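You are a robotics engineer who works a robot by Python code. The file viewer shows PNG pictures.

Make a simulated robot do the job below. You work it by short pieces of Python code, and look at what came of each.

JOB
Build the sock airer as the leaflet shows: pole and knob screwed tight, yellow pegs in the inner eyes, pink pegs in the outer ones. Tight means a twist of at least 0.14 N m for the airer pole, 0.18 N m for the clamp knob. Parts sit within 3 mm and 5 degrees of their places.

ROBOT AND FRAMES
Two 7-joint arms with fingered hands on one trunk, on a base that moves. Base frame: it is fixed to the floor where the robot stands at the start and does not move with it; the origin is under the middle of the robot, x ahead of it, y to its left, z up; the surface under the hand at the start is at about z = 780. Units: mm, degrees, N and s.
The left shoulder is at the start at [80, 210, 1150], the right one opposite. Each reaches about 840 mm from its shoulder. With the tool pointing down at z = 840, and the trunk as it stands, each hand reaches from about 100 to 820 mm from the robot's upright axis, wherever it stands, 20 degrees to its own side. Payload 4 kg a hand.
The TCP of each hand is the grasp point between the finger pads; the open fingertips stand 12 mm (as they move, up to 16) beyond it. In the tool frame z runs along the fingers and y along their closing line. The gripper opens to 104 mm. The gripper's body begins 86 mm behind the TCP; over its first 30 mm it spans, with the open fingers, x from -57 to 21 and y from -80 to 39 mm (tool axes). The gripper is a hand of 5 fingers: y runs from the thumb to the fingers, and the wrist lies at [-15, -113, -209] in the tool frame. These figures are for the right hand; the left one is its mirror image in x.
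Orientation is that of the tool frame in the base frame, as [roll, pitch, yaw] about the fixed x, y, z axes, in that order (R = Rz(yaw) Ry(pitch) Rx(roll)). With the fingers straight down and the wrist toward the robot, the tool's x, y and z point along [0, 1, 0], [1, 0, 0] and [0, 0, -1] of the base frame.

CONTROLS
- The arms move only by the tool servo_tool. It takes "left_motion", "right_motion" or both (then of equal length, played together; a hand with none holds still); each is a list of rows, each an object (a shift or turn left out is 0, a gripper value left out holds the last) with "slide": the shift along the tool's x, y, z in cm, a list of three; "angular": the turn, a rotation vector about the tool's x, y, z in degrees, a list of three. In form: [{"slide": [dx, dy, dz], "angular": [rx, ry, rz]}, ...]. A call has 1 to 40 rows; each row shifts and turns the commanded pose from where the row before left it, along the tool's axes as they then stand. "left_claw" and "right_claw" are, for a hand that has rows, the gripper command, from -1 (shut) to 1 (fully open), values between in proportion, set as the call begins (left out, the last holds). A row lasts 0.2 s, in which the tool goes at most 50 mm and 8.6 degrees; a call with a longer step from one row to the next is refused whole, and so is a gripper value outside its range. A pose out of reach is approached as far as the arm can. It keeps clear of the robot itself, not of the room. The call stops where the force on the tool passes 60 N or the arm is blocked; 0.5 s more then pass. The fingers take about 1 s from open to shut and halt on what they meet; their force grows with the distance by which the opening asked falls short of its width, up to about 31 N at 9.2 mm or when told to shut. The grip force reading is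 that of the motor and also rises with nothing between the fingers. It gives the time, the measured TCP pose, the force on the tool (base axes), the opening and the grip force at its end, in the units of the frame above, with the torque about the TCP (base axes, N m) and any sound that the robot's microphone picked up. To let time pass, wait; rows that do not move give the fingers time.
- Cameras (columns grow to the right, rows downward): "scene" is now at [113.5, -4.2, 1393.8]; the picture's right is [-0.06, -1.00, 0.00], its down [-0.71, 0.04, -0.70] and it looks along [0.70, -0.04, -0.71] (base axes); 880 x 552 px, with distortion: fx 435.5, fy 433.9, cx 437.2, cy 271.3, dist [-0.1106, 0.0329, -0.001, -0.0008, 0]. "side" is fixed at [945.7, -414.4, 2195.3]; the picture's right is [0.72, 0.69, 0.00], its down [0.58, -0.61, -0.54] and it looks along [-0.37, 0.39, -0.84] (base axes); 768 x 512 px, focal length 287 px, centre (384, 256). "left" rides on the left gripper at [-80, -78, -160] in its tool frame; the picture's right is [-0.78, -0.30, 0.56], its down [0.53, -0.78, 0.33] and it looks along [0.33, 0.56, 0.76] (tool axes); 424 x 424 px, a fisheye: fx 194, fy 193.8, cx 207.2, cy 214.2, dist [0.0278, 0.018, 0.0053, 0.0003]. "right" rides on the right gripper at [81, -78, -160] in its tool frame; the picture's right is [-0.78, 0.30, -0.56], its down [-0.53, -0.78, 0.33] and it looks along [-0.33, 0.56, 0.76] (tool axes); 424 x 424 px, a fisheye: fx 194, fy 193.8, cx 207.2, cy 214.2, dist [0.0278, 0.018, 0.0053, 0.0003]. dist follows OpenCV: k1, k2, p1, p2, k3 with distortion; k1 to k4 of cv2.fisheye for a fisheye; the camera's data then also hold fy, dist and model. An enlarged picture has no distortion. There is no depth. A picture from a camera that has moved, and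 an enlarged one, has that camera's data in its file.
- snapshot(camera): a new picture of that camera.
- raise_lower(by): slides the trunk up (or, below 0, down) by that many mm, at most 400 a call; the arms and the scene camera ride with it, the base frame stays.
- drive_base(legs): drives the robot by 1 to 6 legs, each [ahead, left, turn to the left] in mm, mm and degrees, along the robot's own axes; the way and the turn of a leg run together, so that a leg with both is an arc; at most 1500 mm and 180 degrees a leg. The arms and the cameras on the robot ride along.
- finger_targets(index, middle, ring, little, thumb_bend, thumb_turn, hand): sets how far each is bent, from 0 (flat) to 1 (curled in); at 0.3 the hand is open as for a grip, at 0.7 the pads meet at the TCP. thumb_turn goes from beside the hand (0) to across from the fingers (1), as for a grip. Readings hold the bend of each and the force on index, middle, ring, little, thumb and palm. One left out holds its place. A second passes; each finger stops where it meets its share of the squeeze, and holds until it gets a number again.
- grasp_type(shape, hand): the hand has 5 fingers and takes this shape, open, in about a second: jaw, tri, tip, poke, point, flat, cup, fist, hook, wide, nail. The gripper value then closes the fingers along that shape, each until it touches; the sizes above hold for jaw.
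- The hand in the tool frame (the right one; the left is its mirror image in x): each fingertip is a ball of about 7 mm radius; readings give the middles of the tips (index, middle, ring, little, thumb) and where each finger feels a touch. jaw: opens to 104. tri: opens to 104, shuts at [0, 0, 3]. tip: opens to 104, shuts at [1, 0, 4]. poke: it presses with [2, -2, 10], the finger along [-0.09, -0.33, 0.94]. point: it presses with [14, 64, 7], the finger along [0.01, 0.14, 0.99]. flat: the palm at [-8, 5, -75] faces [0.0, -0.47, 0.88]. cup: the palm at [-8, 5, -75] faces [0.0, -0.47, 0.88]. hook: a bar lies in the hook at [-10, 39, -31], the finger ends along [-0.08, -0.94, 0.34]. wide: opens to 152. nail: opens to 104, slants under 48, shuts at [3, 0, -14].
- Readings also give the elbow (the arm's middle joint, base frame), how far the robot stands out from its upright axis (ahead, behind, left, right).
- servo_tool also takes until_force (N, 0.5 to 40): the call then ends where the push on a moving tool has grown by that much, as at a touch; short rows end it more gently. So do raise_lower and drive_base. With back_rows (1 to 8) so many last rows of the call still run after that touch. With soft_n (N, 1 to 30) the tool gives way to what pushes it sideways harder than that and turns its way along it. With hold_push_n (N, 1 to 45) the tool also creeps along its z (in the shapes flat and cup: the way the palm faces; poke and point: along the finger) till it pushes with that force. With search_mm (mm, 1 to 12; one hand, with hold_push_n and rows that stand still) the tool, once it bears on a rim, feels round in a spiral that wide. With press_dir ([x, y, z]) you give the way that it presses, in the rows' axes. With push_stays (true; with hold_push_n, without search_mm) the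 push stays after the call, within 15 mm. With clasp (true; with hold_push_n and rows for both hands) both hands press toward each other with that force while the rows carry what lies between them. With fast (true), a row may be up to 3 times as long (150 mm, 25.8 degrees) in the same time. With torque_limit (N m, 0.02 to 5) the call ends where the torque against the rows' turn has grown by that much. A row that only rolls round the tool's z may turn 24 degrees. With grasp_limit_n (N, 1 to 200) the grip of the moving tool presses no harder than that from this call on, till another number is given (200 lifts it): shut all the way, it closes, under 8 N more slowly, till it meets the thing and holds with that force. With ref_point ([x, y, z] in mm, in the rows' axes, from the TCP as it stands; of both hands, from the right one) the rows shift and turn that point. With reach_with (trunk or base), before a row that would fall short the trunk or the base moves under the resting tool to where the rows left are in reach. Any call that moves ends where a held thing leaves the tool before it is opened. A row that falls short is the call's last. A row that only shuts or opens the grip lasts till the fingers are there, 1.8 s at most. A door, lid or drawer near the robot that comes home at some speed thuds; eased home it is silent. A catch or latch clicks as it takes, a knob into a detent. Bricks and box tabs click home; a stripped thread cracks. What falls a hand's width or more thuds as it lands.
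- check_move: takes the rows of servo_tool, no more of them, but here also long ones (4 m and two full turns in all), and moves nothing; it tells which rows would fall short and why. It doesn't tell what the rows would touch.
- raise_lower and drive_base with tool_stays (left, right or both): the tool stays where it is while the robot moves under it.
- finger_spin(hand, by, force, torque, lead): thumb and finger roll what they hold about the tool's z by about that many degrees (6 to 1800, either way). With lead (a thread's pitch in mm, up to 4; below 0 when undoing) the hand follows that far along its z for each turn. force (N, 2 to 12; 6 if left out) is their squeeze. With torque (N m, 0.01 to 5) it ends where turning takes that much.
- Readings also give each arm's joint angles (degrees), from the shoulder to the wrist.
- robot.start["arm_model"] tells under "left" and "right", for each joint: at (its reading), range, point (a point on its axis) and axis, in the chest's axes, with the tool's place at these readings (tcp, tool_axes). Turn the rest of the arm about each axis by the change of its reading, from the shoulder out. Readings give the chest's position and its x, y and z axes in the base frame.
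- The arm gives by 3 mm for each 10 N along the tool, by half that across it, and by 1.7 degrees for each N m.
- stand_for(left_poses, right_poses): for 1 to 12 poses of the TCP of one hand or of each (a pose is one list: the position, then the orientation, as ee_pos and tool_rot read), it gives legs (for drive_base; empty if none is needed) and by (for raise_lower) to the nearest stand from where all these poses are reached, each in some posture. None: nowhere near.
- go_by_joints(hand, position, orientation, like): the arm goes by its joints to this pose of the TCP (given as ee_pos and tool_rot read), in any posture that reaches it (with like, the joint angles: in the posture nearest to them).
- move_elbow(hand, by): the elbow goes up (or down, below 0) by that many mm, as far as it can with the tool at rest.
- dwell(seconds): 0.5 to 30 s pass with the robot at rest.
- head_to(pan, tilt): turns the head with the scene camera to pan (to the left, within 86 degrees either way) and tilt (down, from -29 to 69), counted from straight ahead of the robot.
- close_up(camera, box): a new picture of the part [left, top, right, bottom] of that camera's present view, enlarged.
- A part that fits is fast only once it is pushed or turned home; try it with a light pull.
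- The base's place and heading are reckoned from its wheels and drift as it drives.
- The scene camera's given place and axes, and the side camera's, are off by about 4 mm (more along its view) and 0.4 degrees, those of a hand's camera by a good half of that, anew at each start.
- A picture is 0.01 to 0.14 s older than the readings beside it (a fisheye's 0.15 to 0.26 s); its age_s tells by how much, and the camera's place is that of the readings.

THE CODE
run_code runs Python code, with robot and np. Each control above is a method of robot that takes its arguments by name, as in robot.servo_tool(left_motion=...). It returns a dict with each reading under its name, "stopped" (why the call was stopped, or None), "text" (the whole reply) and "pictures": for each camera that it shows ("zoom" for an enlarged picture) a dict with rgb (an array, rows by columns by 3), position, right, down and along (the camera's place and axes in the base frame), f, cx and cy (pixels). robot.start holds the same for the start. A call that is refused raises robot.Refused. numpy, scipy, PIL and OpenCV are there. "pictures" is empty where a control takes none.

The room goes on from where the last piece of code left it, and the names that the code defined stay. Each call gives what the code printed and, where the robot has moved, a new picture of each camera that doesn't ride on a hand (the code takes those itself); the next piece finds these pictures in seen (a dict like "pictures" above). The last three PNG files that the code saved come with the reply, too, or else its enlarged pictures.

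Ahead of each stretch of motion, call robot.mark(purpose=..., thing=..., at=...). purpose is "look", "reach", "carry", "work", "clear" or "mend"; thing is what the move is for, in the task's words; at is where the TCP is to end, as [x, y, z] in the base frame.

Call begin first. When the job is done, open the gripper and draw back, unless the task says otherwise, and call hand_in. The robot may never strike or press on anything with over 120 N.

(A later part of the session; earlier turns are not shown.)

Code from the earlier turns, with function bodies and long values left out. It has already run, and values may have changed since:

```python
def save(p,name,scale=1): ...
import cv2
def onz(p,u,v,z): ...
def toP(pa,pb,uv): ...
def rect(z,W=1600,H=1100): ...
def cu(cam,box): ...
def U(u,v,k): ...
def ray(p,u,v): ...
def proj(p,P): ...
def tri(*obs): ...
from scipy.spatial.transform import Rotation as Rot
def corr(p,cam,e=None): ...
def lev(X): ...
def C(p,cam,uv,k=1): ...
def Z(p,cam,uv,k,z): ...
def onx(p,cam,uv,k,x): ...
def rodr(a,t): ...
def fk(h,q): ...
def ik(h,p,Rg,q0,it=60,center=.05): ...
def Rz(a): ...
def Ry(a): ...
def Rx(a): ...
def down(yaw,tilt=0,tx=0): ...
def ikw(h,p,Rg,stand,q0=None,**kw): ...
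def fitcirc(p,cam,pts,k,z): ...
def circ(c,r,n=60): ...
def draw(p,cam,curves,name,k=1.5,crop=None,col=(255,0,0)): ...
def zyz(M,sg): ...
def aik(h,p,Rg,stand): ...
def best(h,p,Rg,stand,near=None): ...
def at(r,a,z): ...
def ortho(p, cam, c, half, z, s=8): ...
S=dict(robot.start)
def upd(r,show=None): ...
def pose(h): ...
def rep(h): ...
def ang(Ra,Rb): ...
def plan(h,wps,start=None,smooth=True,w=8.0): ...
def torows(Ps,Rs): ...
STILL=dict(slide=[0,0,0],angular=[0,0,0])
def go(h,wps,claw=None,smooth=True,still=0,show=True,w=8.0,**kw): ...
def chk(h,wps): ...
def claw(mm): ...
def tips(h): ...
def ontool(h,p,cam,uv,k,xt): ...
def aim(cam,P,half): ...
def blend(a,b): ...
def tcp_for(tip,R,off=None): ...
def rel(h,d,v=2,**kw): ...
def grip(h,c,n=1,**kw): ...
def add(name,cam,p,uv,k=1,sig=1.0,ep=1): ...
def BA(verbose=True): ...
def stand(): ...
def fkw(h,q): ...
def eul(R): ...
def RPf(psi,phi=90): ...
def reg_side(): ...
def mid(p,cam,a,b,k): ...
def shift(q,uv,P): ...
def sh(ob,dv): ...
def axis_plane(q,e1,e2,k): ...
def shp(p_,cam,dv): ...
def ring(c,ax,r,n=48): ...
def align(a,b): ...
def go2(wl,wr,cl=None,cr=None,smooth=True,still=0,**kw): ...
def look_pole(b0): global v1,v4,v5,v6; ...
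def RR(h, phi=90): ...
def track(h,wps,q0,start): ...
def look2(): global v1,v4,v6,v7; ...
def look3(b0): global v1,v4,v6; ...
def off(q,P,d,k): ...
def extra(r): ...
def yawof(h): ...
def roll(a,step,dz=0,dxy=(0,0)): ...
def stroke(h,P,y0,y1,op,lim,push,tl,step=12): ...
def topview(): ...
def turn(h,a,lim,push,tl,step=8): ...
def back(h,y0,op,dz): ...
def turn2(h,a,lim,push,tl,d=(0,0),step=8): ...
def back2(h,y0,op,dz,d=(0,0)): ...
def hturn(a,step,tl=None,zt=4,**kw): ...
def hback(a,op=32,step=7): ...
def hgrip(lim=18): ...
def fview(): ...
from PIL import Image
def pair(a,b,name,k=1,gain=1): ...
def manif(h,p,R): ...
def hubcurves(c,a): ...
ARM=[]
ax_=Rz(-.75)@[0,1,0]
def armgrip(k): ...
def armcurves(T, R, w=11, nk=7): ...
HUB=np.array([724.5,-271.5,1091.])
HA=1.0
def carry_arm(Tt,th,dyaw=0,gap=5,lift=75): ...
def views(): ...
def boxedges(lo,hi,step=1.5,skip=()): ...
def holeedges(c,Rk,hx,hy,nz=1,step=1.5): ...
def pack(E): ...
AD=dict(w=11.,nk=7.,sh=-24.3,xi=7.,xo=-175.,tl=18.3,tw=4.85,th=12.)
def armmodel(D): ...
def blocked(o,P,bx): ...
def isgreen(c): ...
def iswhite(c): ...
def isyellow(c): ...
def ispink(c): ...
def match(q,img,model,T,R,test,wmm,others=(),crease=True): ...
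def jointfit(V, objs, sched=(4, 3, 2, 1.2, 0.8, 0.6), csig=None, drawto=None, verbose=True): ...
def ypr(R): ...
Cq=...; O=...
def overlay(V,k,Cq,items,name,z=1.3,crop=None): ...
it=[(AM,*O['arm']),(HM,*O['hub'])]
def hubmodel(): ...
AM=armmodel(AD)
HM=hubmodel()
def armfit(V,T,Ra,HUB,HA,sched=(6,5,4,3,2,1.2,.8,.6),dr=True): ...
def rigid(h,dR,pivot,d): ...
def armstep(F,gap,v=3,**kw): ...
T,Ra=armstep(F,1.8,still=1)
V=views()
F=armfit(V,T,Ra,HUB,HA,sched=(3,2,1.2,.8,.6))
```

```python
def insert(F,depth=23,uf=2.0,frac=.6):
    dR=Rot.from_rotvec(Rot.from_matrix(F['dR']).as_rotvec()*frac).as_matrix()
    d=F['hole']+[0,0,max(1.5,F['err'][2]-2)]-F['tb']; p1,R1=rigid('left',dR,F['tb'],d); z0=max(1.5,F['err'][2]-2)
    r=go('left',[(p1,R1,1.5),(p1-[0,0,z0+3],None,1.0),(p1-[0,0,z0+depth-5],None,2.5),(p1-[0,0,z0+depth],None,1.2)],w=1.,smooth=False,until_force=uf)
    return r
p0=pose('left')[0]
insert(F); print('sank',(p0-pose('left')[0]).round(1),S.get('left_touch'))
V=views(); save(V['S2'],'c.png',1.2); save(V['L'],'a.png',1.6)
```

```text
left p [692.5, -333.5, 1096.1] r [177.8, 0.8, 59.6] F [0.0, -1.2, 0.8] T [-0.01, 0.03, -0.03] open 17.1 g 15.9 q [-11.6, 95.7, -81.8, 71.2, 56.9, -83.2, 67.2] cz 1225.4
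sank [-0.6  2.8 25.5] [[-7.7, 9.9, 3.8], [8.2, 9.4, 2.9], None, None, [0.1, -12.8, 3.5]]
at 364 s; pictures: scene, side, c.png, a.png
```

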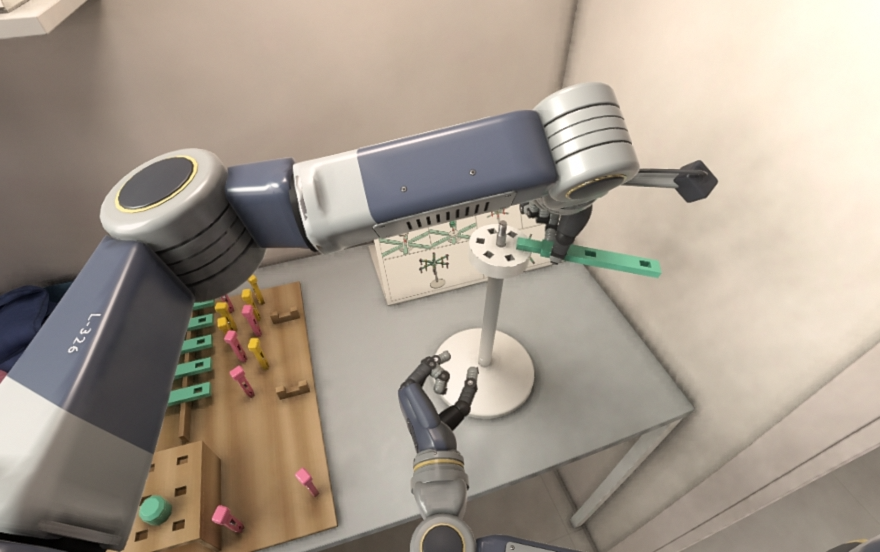

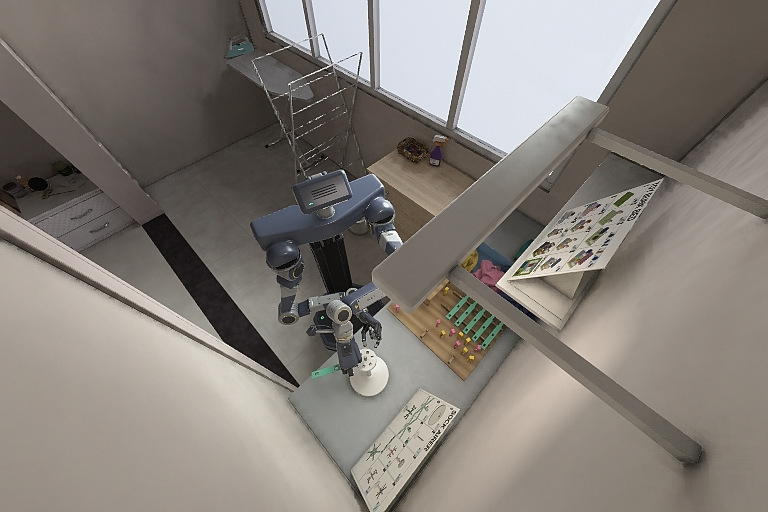

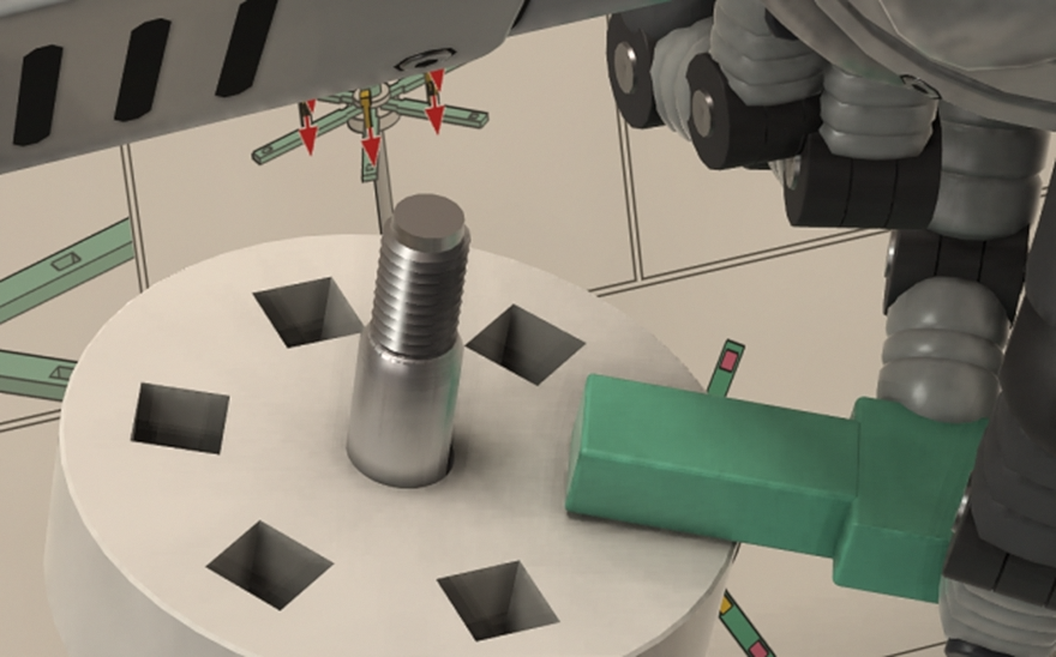

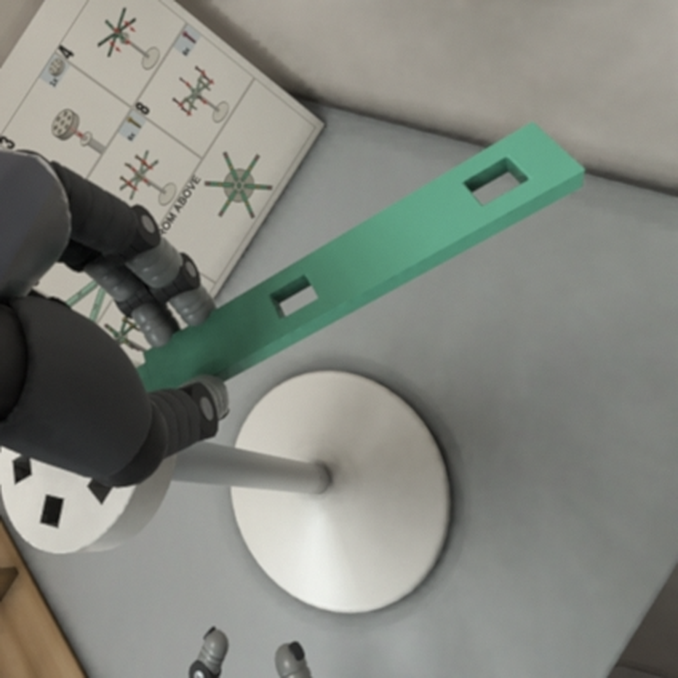

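```python
def swing(a,op=30,step=7):
    p,R=pose('left'); c=np.array([HUB[0],HUB[1],p[2]]); n=int(np.ceil(abs(a)/step)); R0=down(yawof('left'))
    wps=[(p+[0,0,.3],R,1),(p+[0,0,.6],R,1)]
    fr=np.cumsum(np.array([.4]+[1]*(n-1)+[.6,.25])); fr/=fr[-1]
    for f in fr: wps.append((c+Rz(a*f)@(p-c)+[0,0,.6],Rz(a*f)@R0,50))
    return go('left',wps,claw=claw(op),smooth=False,w=8.5,still=1)
robot.mark(purpose='work',thing='green arm',at=[657,-268,1097])
swing(-62.5); print(S['left_finger forces'])
v=robot.snapshot(camera='left')['pictures']['left']; save(v,'a.png',1.8)
v=aim('scene',HUB+[-50,0,0],75); save(v,'b.png',1.2)
```

```text
left p [654.6, -270.9, 1096.5] r [179.7, 0.1, -2.7] F [0.0, -0.7, -0.2] T [0.0, -0.04, 0.04] open 30.9 g 0.2 q [6.5, 87.5, -69.6, 80.6, 87.3, -72.6, -5.2] cz 1221.9
[0.2, 0.0, 0.1, 0.0, 0.0, 0.0]
at 368 s; pictures: scene, side, a.png, b.png
```

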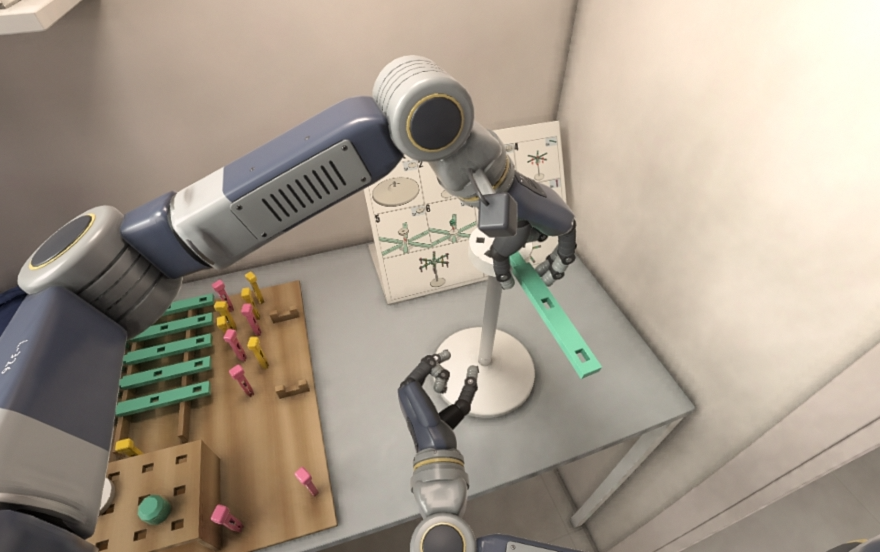

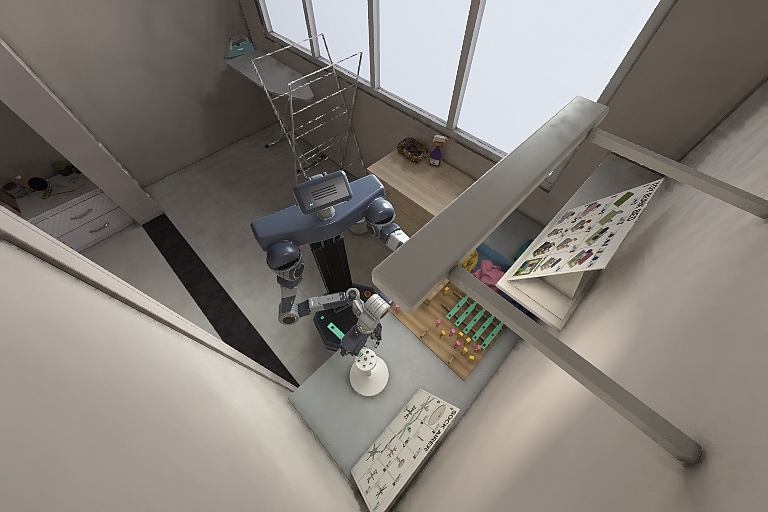

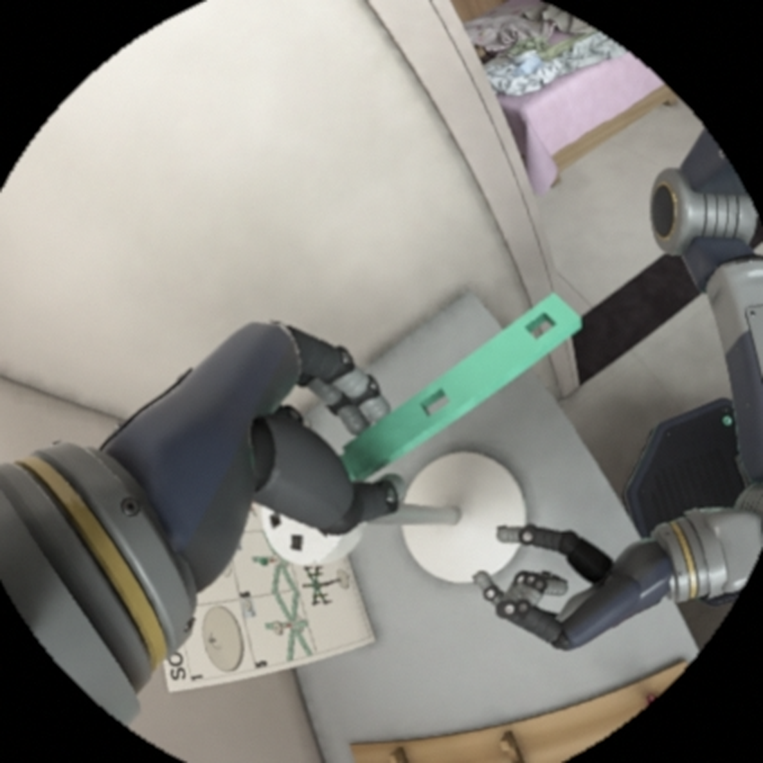

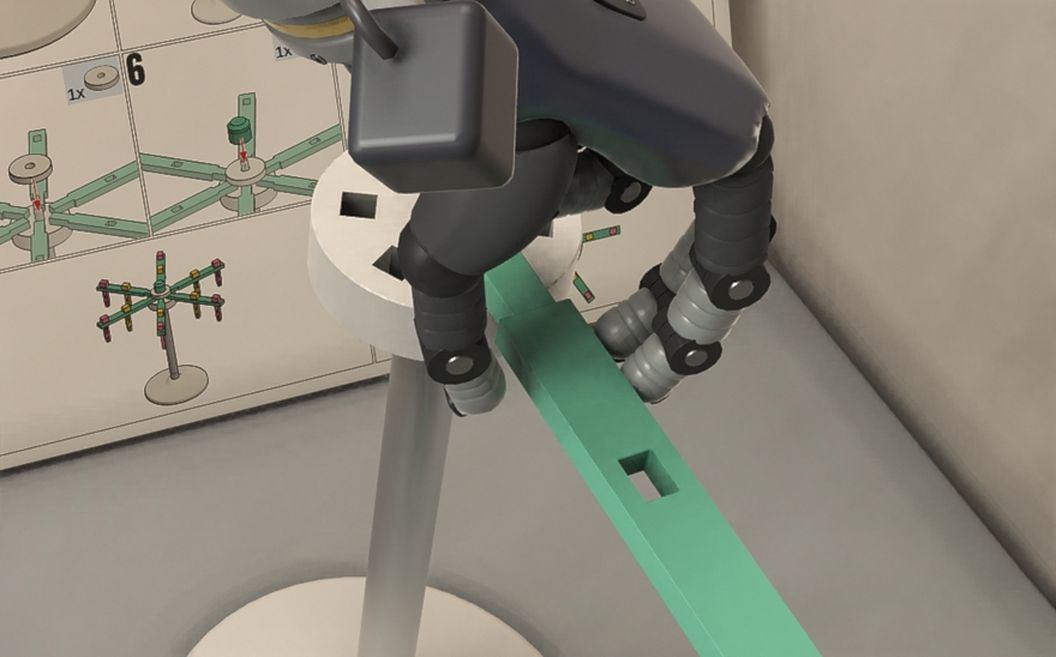

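```python
def armgrip(k,d=47): return ARM[k]+ax_*(85-d)+[0,0,-.4]
RA0=Rz(90-.75)
def goto_arm(k):
    pl,Rl=pose('left'); g=armgrip(k)
    robot.mark(purpose='reach',thing='green arm',at=[float(x) for x in g])
    go('left',[(pl+[0,0,8],None,6),(pl+[0,0,50],None,25),(np.array([(pl[0]+g[0])/2,0,1140]),down(-45),45),(g+[0,-30,130],down(-.75),45),(g+[0,0,45],down(-.75),30)],claw=claw(36),still=1)
    return look_arm(k)
def look_arm(k):
    g=armgrip(k); V=dict(L=aim('left',g+[0,-45,0],80))
    O,Cq,cov=jointfit(V,dict(arm=dict(model=AM,T=ARM[k]+ax_*85,R=RA0,test=isgreen,sig=[3,3,.01,.01,.01,1])),sched=(4,3,2,1.5,1.2),csig=dict(L=.01),drawto=dict(L=('a.png',1.8)))
    Ta,Rm=O['arm']; print('arm off',(Ta-ARM[k]-ax_*85).round(1),ypr(Rm)); return Ta,Rm
Ta,Rm=goto_arm(1)
def hubfit(ha):
    V=dict(S2=aim('scene',HUB+[0,0,0],32))
    O,Cq,cov=jointfit(V,dict(hub=dict(model=HM,T=HUB.copy(),R=Rz(ha),test=iswhite,sig=[2,2,.3,1.5,1.5,8])),sched=(5,4,3,2,1.2,.8),drawto=dict(S2=('c.png',1.)))
    print('hub',O['hub'][0].round(1),ypr(O['hub'][1])); return O['hub']
Th,Rh=hubfit(0)
```

```text
left p [822.1, 309.7, 869.4] r [-179.8, -0.2, 89.0] F [0.2, -0.6, 0.3] T [0.03, 0.0, 0.04] open 36.2 g 0.0 q [92.2, 56.3, -86.8, 89.5, 49.1, -56.2, 11.4] cz 1222.6
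fit [('arm', 'L', 127, 0.06)]
cam {'L': array([ 0., -0., -0.])}
arm off [-1.1  0.8  0. ] [ 0.   0.  89.4]
fit [('hub', 'S2', 170, 0.11)]
cam {'S2': array([-0.1,  0.1, -0.3])}
hub [ 725.1 -272.1 1091. ] [-0.7 -2.3  3.4]
at 374 s; pictures: scene, side, a.png, c.png
```

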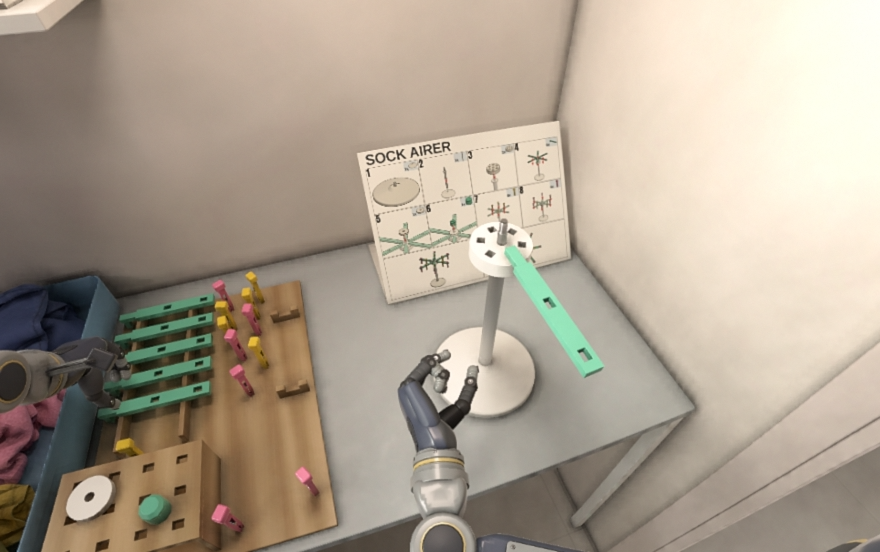

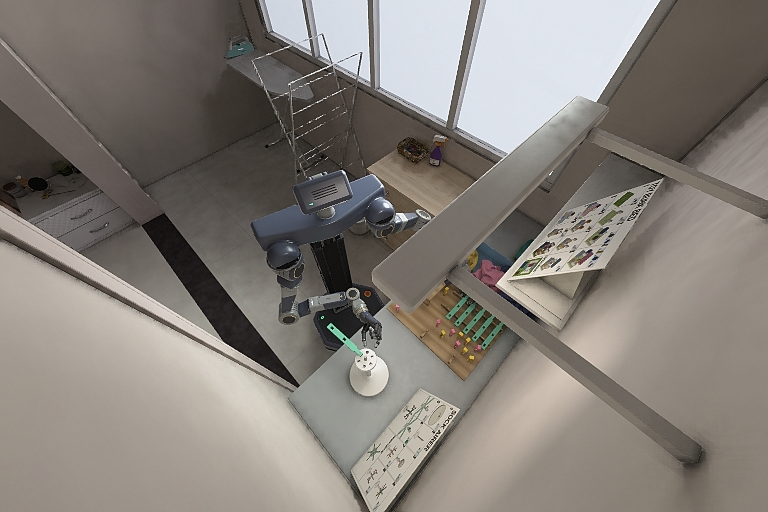

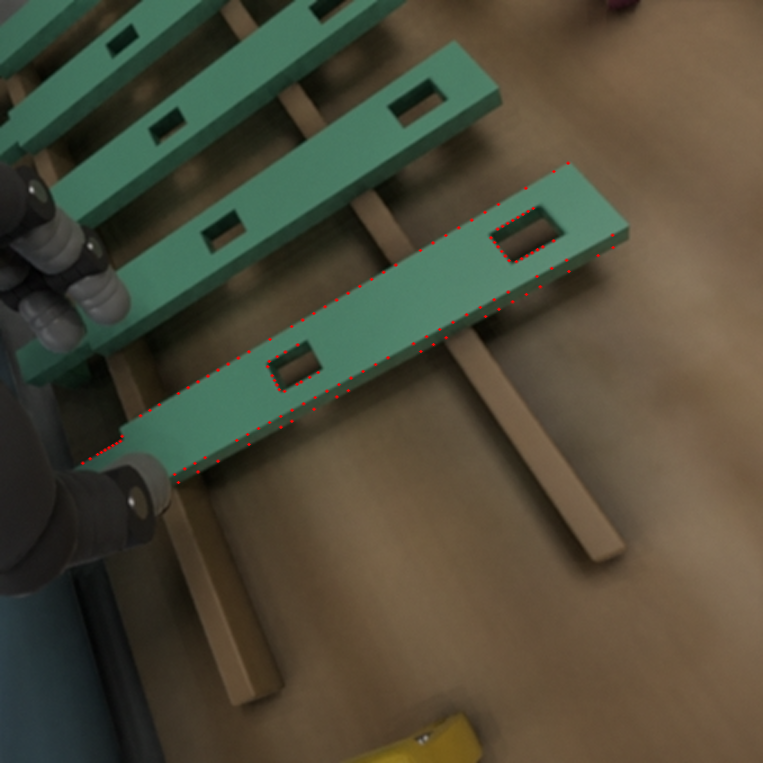

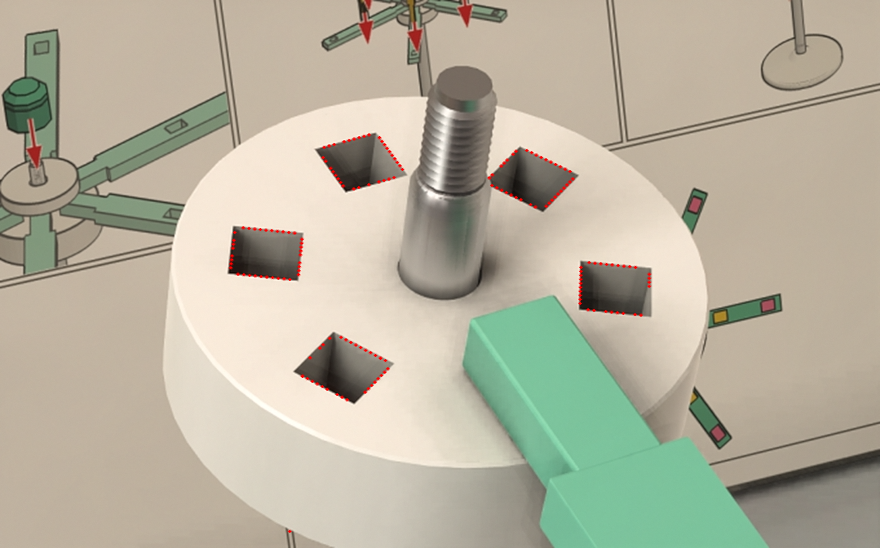

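```python
def take_arm(Ta,Rm,d=47):
    g=Ta+Rm@[-d,0,-.3]+[.8,0,0]; yw=ypr(Rm)[2]-90
    go('left',[(g+[0,0,10],down(yw),18),(g,None,6)],claw=claw(36),still=0)
    r=upd(robot.servo_tool(left_motion=[STILL]*2,left_claw=-1,grasp_limit_n=18)); rep('left'); print(S.get('left_touch'),S['left_finger forces'])
    pl,Rl=pose('left'); V=dict(L=aim('left',pl+Rl@[-45,0,0],90))
    O,Cq,cov=jointfit(V,dict(arm=dict(model=AM,T=Ta,R=Rm,test=isgreen,sig=[3,3,.3,.3,.3,2])),sched=(5,4,3,2,1.5,1.2),csig=dict(L=.01),drawto=dict(L=('a.png',1.5)))
    Tt=Rl.T@(O['arm'][0]-pl); Rt=Rl.T@O['arm'][1]; print('in hand',Tt.round(1),ypr(Rt)); return Tt,Rt
def carry_arm(Tt,Rt,Th,Rh,gap=4.5):
    pl,Rl=pose('left'); k=min(range(6),key=lambda k:abs((ypr(Rh)[2]+60*k-240+180)%360-180)); hole=Th+Rh@Rz(60*k)@[26,0,0]
    Rg=Rh@Rz(60*k+180); Rg_=Rg@Ry(1.0)   # allow for the droop in the grip
    Rn=Rg_@Rt.T; pt=hole+Rg@[0,0,29.3+gap]-Rn@Tt
    robot.mark(purpose='carry',thing='green arm',at=[float(x) for x in pt-[0,0,20+gap]])
    mid_=np.array([(pl[0]+pt[0])/2+10,130,1130])
    go('left',[(pl+[0,0,12],None,6),(pl+[0,0,95],None,28),(mid_,down(-10),45),(pt+[15,150,50],down(-24),45),(pt+[0,0,45],Rn,35),(pt+[0,0,12],Rn,20),(pt,Rn,6)],still=2)
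    print(S.get('left_touch'),S['left_finger forces'])
    pl,Rl=pose('left'); return pl+Rl@Tt,Rl@Rt
def armfit(V,T,Ra,Th,Rh,sched=(6,5,4,3,2,1.5,1.2,1.),dr=True):
    objs=dict(arm=dict(model=AM,T=T,R=Ra,test=isgreen,sig=[4,4,3,3,3,3]),hub=dict(model=HM,T=Th.copy(),R=Rh,test=iswhite,sig=[2,2,.5,1,1,3]))
    O,Cq,cov=jointfit({k:V[k] for k in ('L','S','S2')},objs,sched=sched,drawto=dict(L=('a.png',1.6),S2=('c.png',1.1)) if dr else None)
    Ta,Rm=O['arm']; Th,Rh=O['hub']; tb=Ta+Rm@[0,0,-29.3]
    k=min(range(6),key=lambda k:np.linalg.norm((Th+Rh@Rz(60*k)@[26,0,0]-tb)[:2])); Rg=Rh@Rz(60*k+180); hole=Th+Rh@Rz(60*k)@[26,0,0]
    err=Rg.T@(tb-hole); dR=Rg@Rm.T
    print('hub',Th.round(1),ypr(Rh),'| tenon-hole (inward,side,up)',err.round(2),'| arm rel',ypr(Rg.T@Rm))
    return dict(O=O,Cq=Cq,tb=tb,hole=hole,Rg=Rg,dR=dR,err=err)
def views():
    pl,Rl=pose('left')
    return dict(L=aim('left',pl+Rl@[-25,-10,15],90),S=aim('scene',pl+Rl@[-10,0,10],62),S2=aim('scene',HUB+[0,-15,15],30))
Tt,Rt=take_arm(Ta,Rm)
Th[2]=1091.7
T,Ra=carry_arm(Tt,Rt,Th,Rh)
V=views(); F=armfit(V,T,Ra,Th,Rh)
```

```text
left p [821.0, 313.8, 822.1] r [179.7, -0.1, 89.4] F [0.4, 1.5, 2.7] T [-0.01, -0.06, 0.02] open 36.3 g 0.0 q [93.5, 51.0, -89.6, 85.2, 45.5, -50.3, 9.0] cz 1222.7
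left p [821.3, 313.8, 821.7] r [179.8, -0.1, 89.4] F [0.2, -0.3, 0.4] T [0.02, 0.0, 0.0] open 17.5 g 17.5 q [93.3, 51.1, -89.5, 85.0, 45.6, -50.4, 8.9] cz 1222.6
[[-8.0, 8.8, 4.6], [9.2, 9.2, 3.2], None, None, [-0.4, -13.1, 2.7]] [8.8, 7.5, 0.0, 0.1, 16.4, 0.0]
fit [('arm', 'L', 106, 0.08)]
cam {'L': array([-0., -0., -0.])}
in hand [46.1 -1.9 -1.8] [-179.8   -0.2    0.5]
left p [690.8, -338.3, 1125.9] r [177.8, 0.5, 63.8] F [0.6, 0.7, -1.5] T [0.01, 0.02, 0.02] open 16.1 g 18.7 q [-14.8, 100.6, -82.8, 66.9, 60.2, -86.6, 69.6] cz 1223.7
[[-8.4, 10.5, 3.9], [9.3, 10.0, 4.3], None, None, [1.5, -11.6, 2.8]] [8.0, 7.7, 0.1, 0.1, 15.8, 0.0]
fit [('arm', 'L', 107, 0.07), ('arm', 'S', 218, 0.12), ('arm', 'S2', 96, 0.11), ('hub', 'L', 34, 0.09), ('hub', 'S', 171, 0.09), ('hub', 'S2', 164, 0.14)]
cam {'L': array([-1.3, -1.5,  1.3]), 'S': array([-0. ,  0.2, -0.1]), 'S2': array([ 0.3,  0.1, -0.2])}
hub [ 724.9 -271.7 1091.7] [-0.6 -2.2  3.2] | tenon-hole (inward,side,up) [-2.5  1.2  8.6] | arm rel [1.3 0.1 0.2]
at 385 s; pictures: scene, side, a.png, c.png
```

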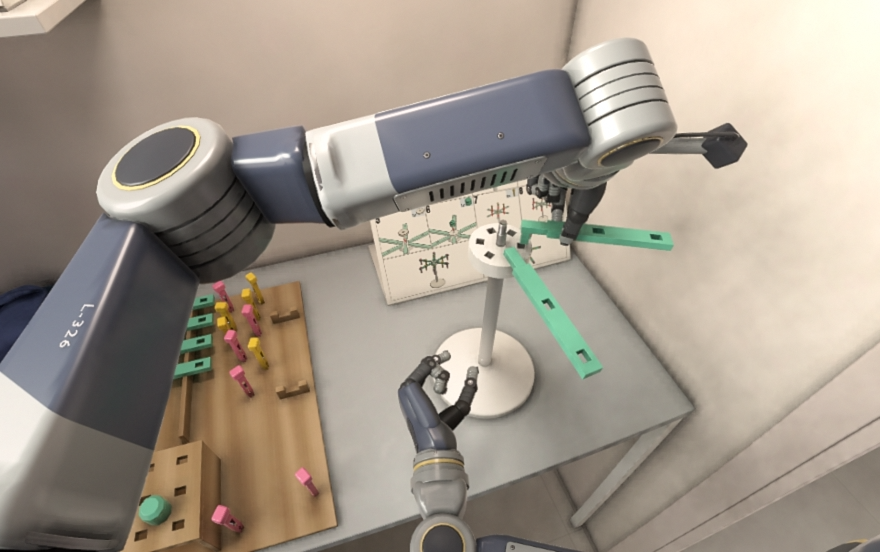

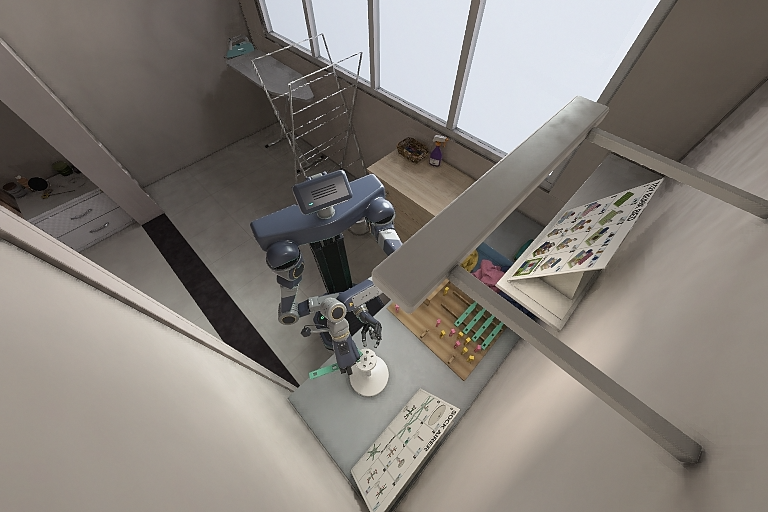

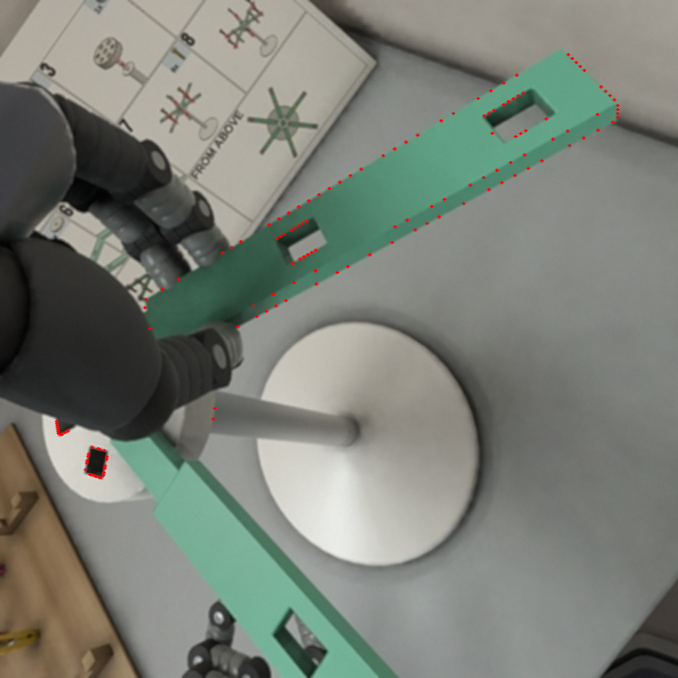

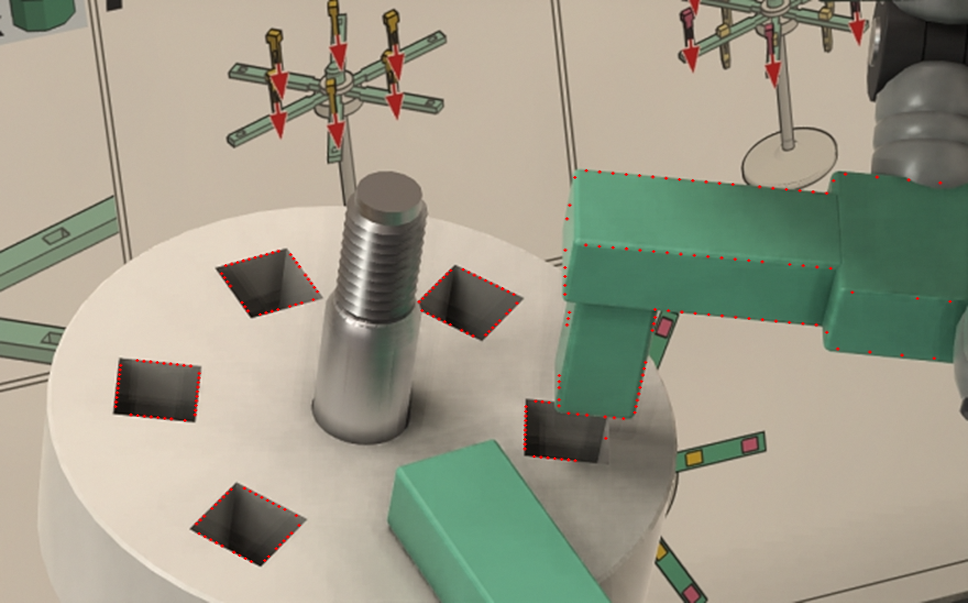

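```python
def insert(F,depth=20.6,uf=2.0,frac=.6):
    dR=Rot.from_rotvec(Rot.from_matrix(F['dR']).as_rotvec()*frac).as_matrix(); u=F['Rg'][:,2]; z0=max(1.2,F['err'][2]-2)
    p1,R1=rigid('left',dR,F['tb'],F['hole']+u*z0-F['tb']); p0=pose('left')[0]
    r=go('left',[(p1,R1,1.5),(p1-u*(z0+3),None,1.0),(p1-u*(z0+depth-3),None,2.8),(p1-u*(z0+depth),None,1.2)],w=1.,smooth=False,until_force=uf)
    print('sank',(p0-pose('left')[0]).round(1),S.get('left_touch')); return r
T,Ra=armstep(F,1.8,still=1)
V=views(); F=armfit(V,T,Ra,*F['O']['hub'],sched=(3,2,1.5,1.2,1.))
```

```text
left p [693.1, -337.2, 1120.6] r [176.2, 0.2, 63.6] F [0.1, -0.2, 0.7] T [0.02, 0.01, 0.01] open 16.1 g 18.1 q [-13.9, 100.0, -83.6, 69.0, 58.5, -85.8, 70.8] cz 1223.7
fit [('arm', 'L', 103, 0.07), ('arm', 'S', 214, 0.11), ('arm', 'S2', 102, 0.1), ('hub', 'L', 36, 0.09), ('hub', 'S', 164, 0.11), ('hub', 'S2', 165, 0.14)]
cam {'L': array([ 0.6, -0.8,  0.5]), 'S': array([-0.3,  0.1, -0.1]), 'S2': array([ 0.2,  0.1, -0.2])}
hub [ 724.7 -271.7 1091.7] [-0.5 -2.2  3.3] | tenon-hole (inward,side,up) [-0.1 -0.3  3. ] | arm rel [-0.1 -0.2 -0.1]
at 387 s; pictures: scene, side, a.png, c.png
```

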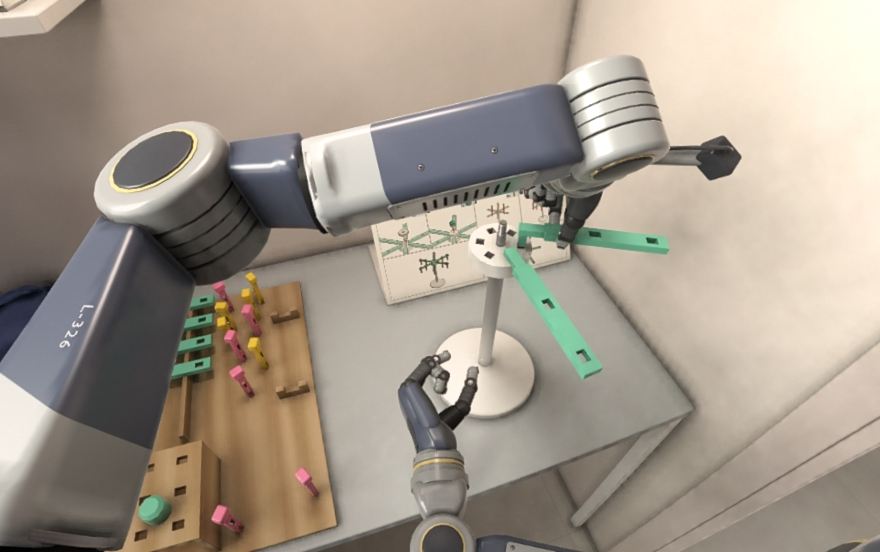

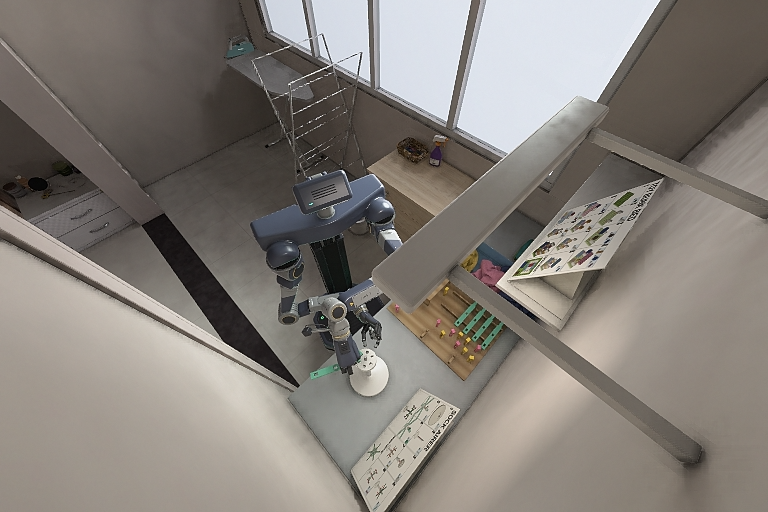

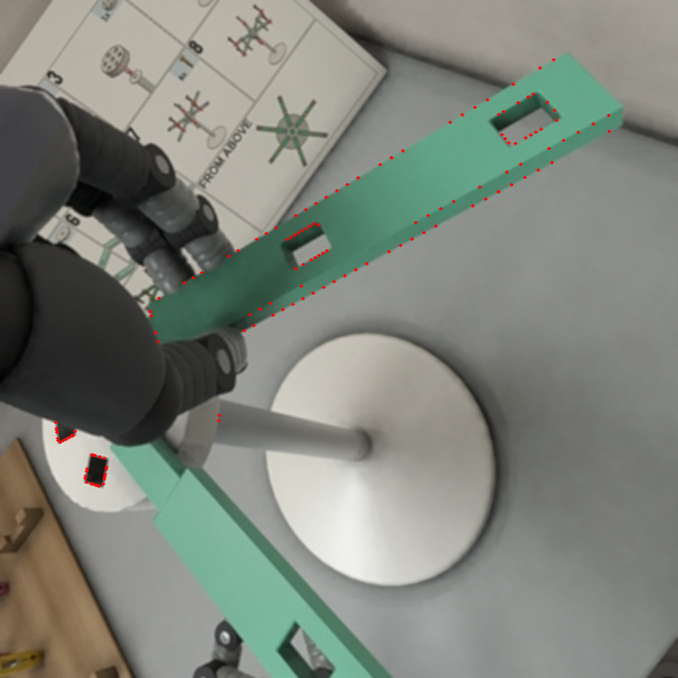

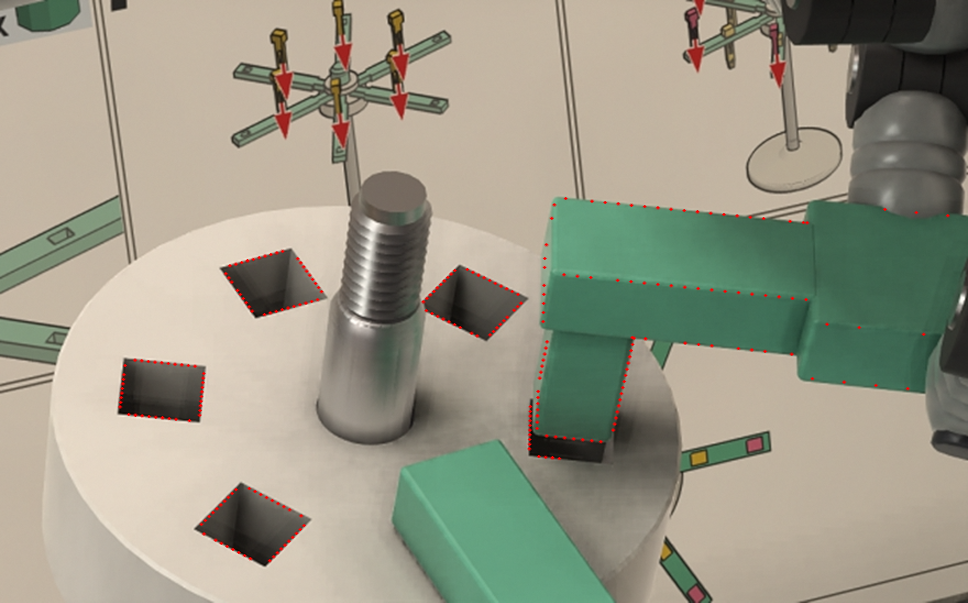

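```python
insert(F)
V=views(); save(V['S2'],'c.png',1.0)
```

```text
STOPPED: stopped in row 16 (left hand): the force on the tool changed by as much as was asked; the commanded pose now lies on the row's line, as far along as the tool got
left p [692.9, -335.6, 1099.2] r [176.2, 0.2, 63.6] F [-0.7, 0.0, 0.9] T [0.02, 0.03, 0.02] open 16.1 g 18.3 q [-13.5, 97.6, -84.5, 70.1, 56.5, -84.7, 72.2] cz 1223.7
sank [ 0.2 -1.6 21.4] [[-9.2, 9.4, 4.2], [9.3, 10.5, 3.6], None, None, [-0.3, -12.2, 2.7]]
at 390 s; pictures: scene, side, c.png
```

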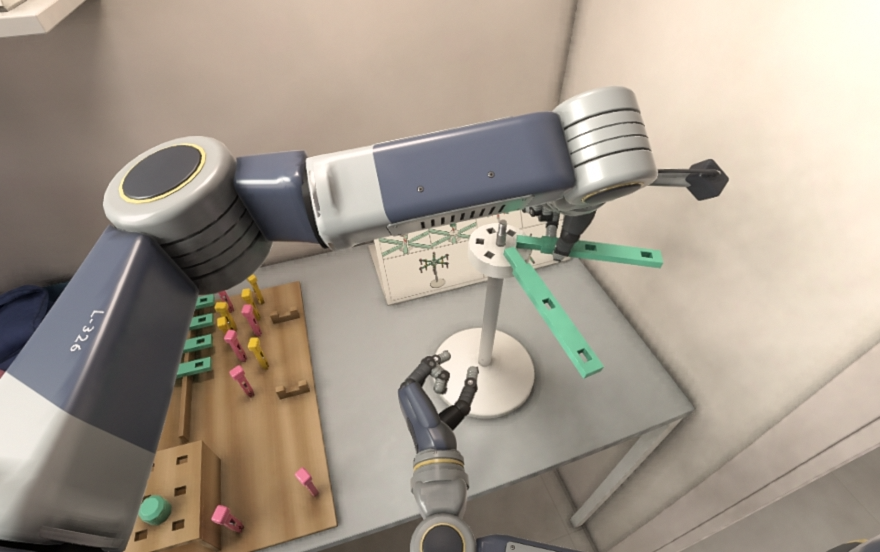

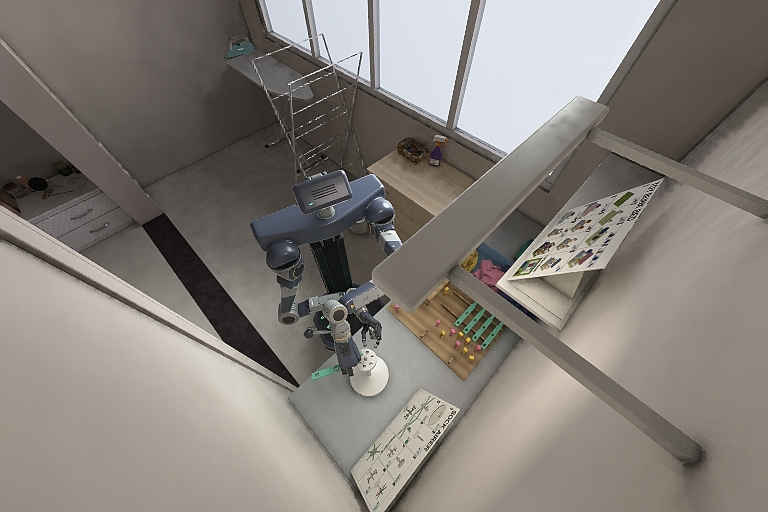

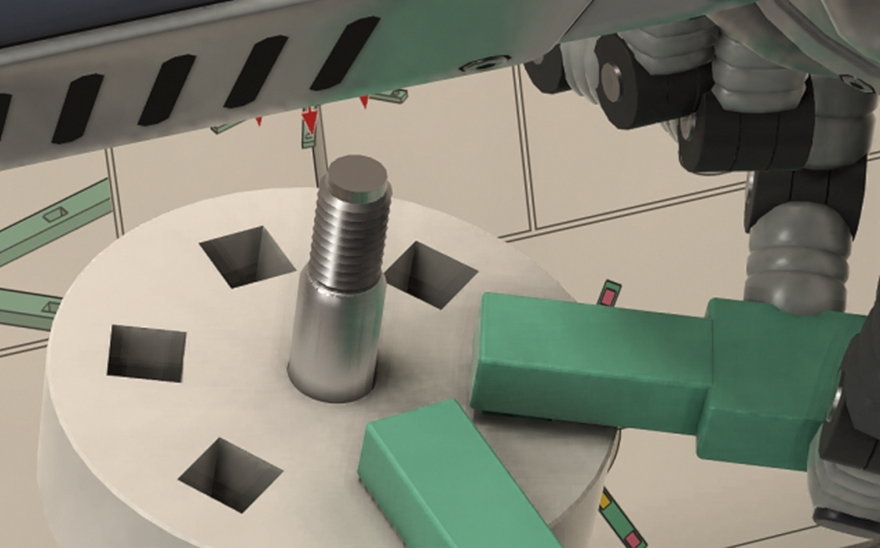

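```python
rel('left',[0,0,-2.2],1.1,still=1)
v=aim('scene',HUB+[0,-15,15],30); save(v,'b.png',1.0)
```

```text
left p [693.1, -335.3, 1098.4] r [176.2, 0.2, 63.6] F [-0.4, -0.3, 1.2] T [0.0, 0.05, 0.04] open 16.1 g 17.4 q [-13.5, 97.4, -84.5, 70.2, 56.3, -84.6, 72.3] cz 1223.7
at 391 s; pictures: scene, side, b.png
```

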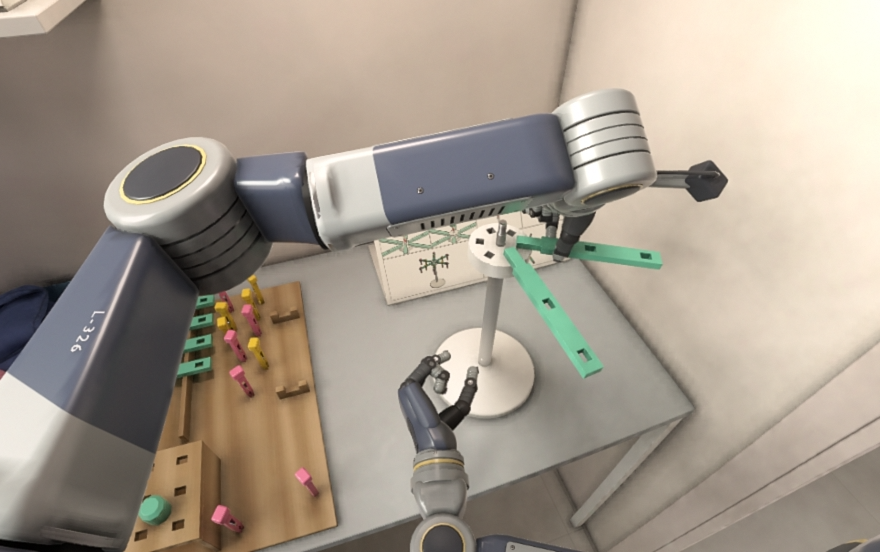

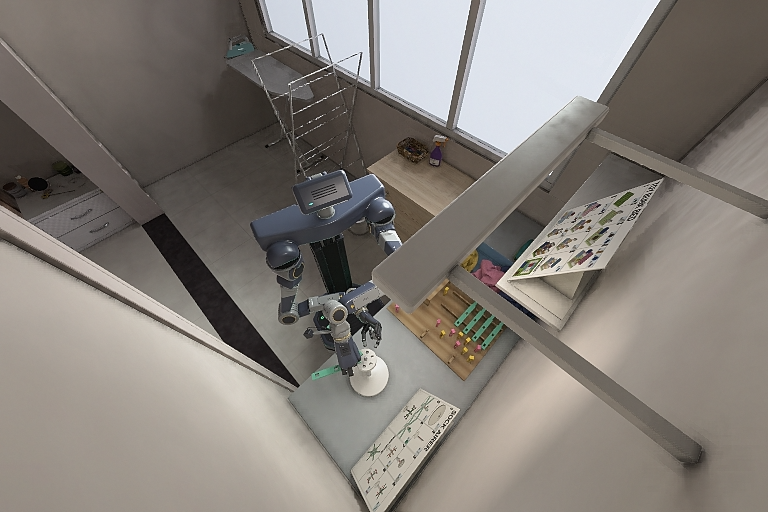

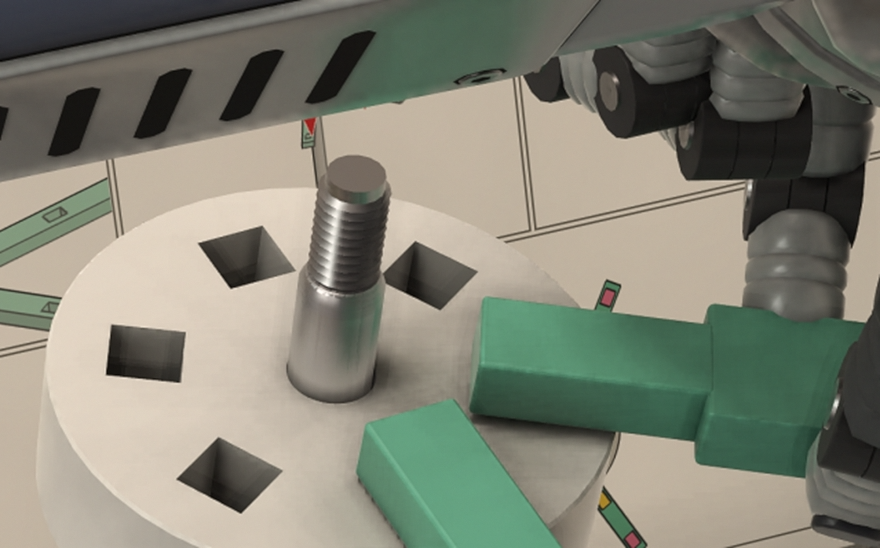

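```python
V=views(); Fh=F; F=armfit(V,F['O']['arm'][0]-[0,0,22.5],F['O']['arm'][1],*F['O']['hub'],sched=(3,2,1.5,1.2,1.),dr=False)
if F['err'][2]>-19.2: rel('left',[0,0,-1.5],1.5,still=1)
def swing_auto():
    ha=(ypr(F['O']['hub'][1])[2]+30)%60-30
    robot.mark(purpose='work',thing='green arm',at=[652,-270,1097]); swing(-65.4-ha)
swing_auto()
Ta,Rm=goto_arm(2)
def hubfit(ha,tilt=(0,0)):
    V=dict(S2=aim('scene',HUB+[0,0,0],32))
    O,Cq,cov=jointfit(V,dict(hub=dict(model=HM,T=HUB+[0,0,.7*(np.hypot(*tilt)>0)],R=Rot.from_rotvec(np.radians([*tilt,0])).as_matrix()@Rz(ha),test=iswhite,sig=[1.5,1.5,.3,1.5,1.5,8])),sched=(5,4,3,2,1.2,.8),drawto=dict(S2=('c.png',1.)))
    print('hub',O['hub'][0].round(1),ypr(O['hub'][1])); return O['hub']
Th,Rh=hubfit(0,(-1,-2))
```

```text
fit [('arm', 'L', 95, 0.07), ('arm', 'S', 193, 0.1), ('arm', 'S2', 78, 0.08), ('hub', 'L', 36, 0.08), ('hub', 'S', 139, 0.1), ('hub', 'S2', 147, 0.15)]
cam {'L': array([-0. , -1.2, -0.1]), 'S': array([-0.2,  0.2,  0. ]), 'S2': array([ 0.2,  0.1, -0.2])}
hub [ 724.9 -271.7 1091.8] [-0.1 -2.   3.5] | tenon-hole (inward,side,up) [  0.4   0.2 -18.1] | arm rel [-1.  -1.1 -0.8]
left p [694.0, -334.8, 1097.1] r [176.2, 0.2, 63.6] F [-1.2, -0.7, 0.3] T [0.01, 0.03, 0.01] open 16.1 g 18.5 q [-13.4, 97.2, -84.6, 70.4, 56.2, -84.5, 72.4] cz 1223.7
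left p [652.9, -268.0, 1096.8] r [179.5, -0.1, -5.0] F [0.0, 0.0, 0.0] T [-0.03, 0.01, -0.04] open 30.9 g 0.1 q [7.2, 86.4, -69.3, 80.9, 88.1, -72.6, -8.3] cz 1227.2
left p [876.2, 312.4, 868.3] r [-179.7, -0.4, 88.7] F [-0.7, 0.3, -0.4] T [0.03, -0.02, 0.01] open 36.2 g 0.1 q [80.9, 60.4, -83.7, 77.1, 53.1, -52.9, 10.7] cz 1224.3
fit [('arm', 'L', 123, 0.07)]
cam {'L': array([-0., -0., -0.])}
arm off [0.4 0.  0. ] [ 0.   0.  89.1]
fit [('hub', 'S2', 147, 0.14)]
cam {'S2': array([-0. ,  0. , -0.2])}
hub [ 724.7 -271.5 1091.7] [-1.8 -2.3  0.5]
at 402 s; pictures: scene, side, a.png, c.png
```

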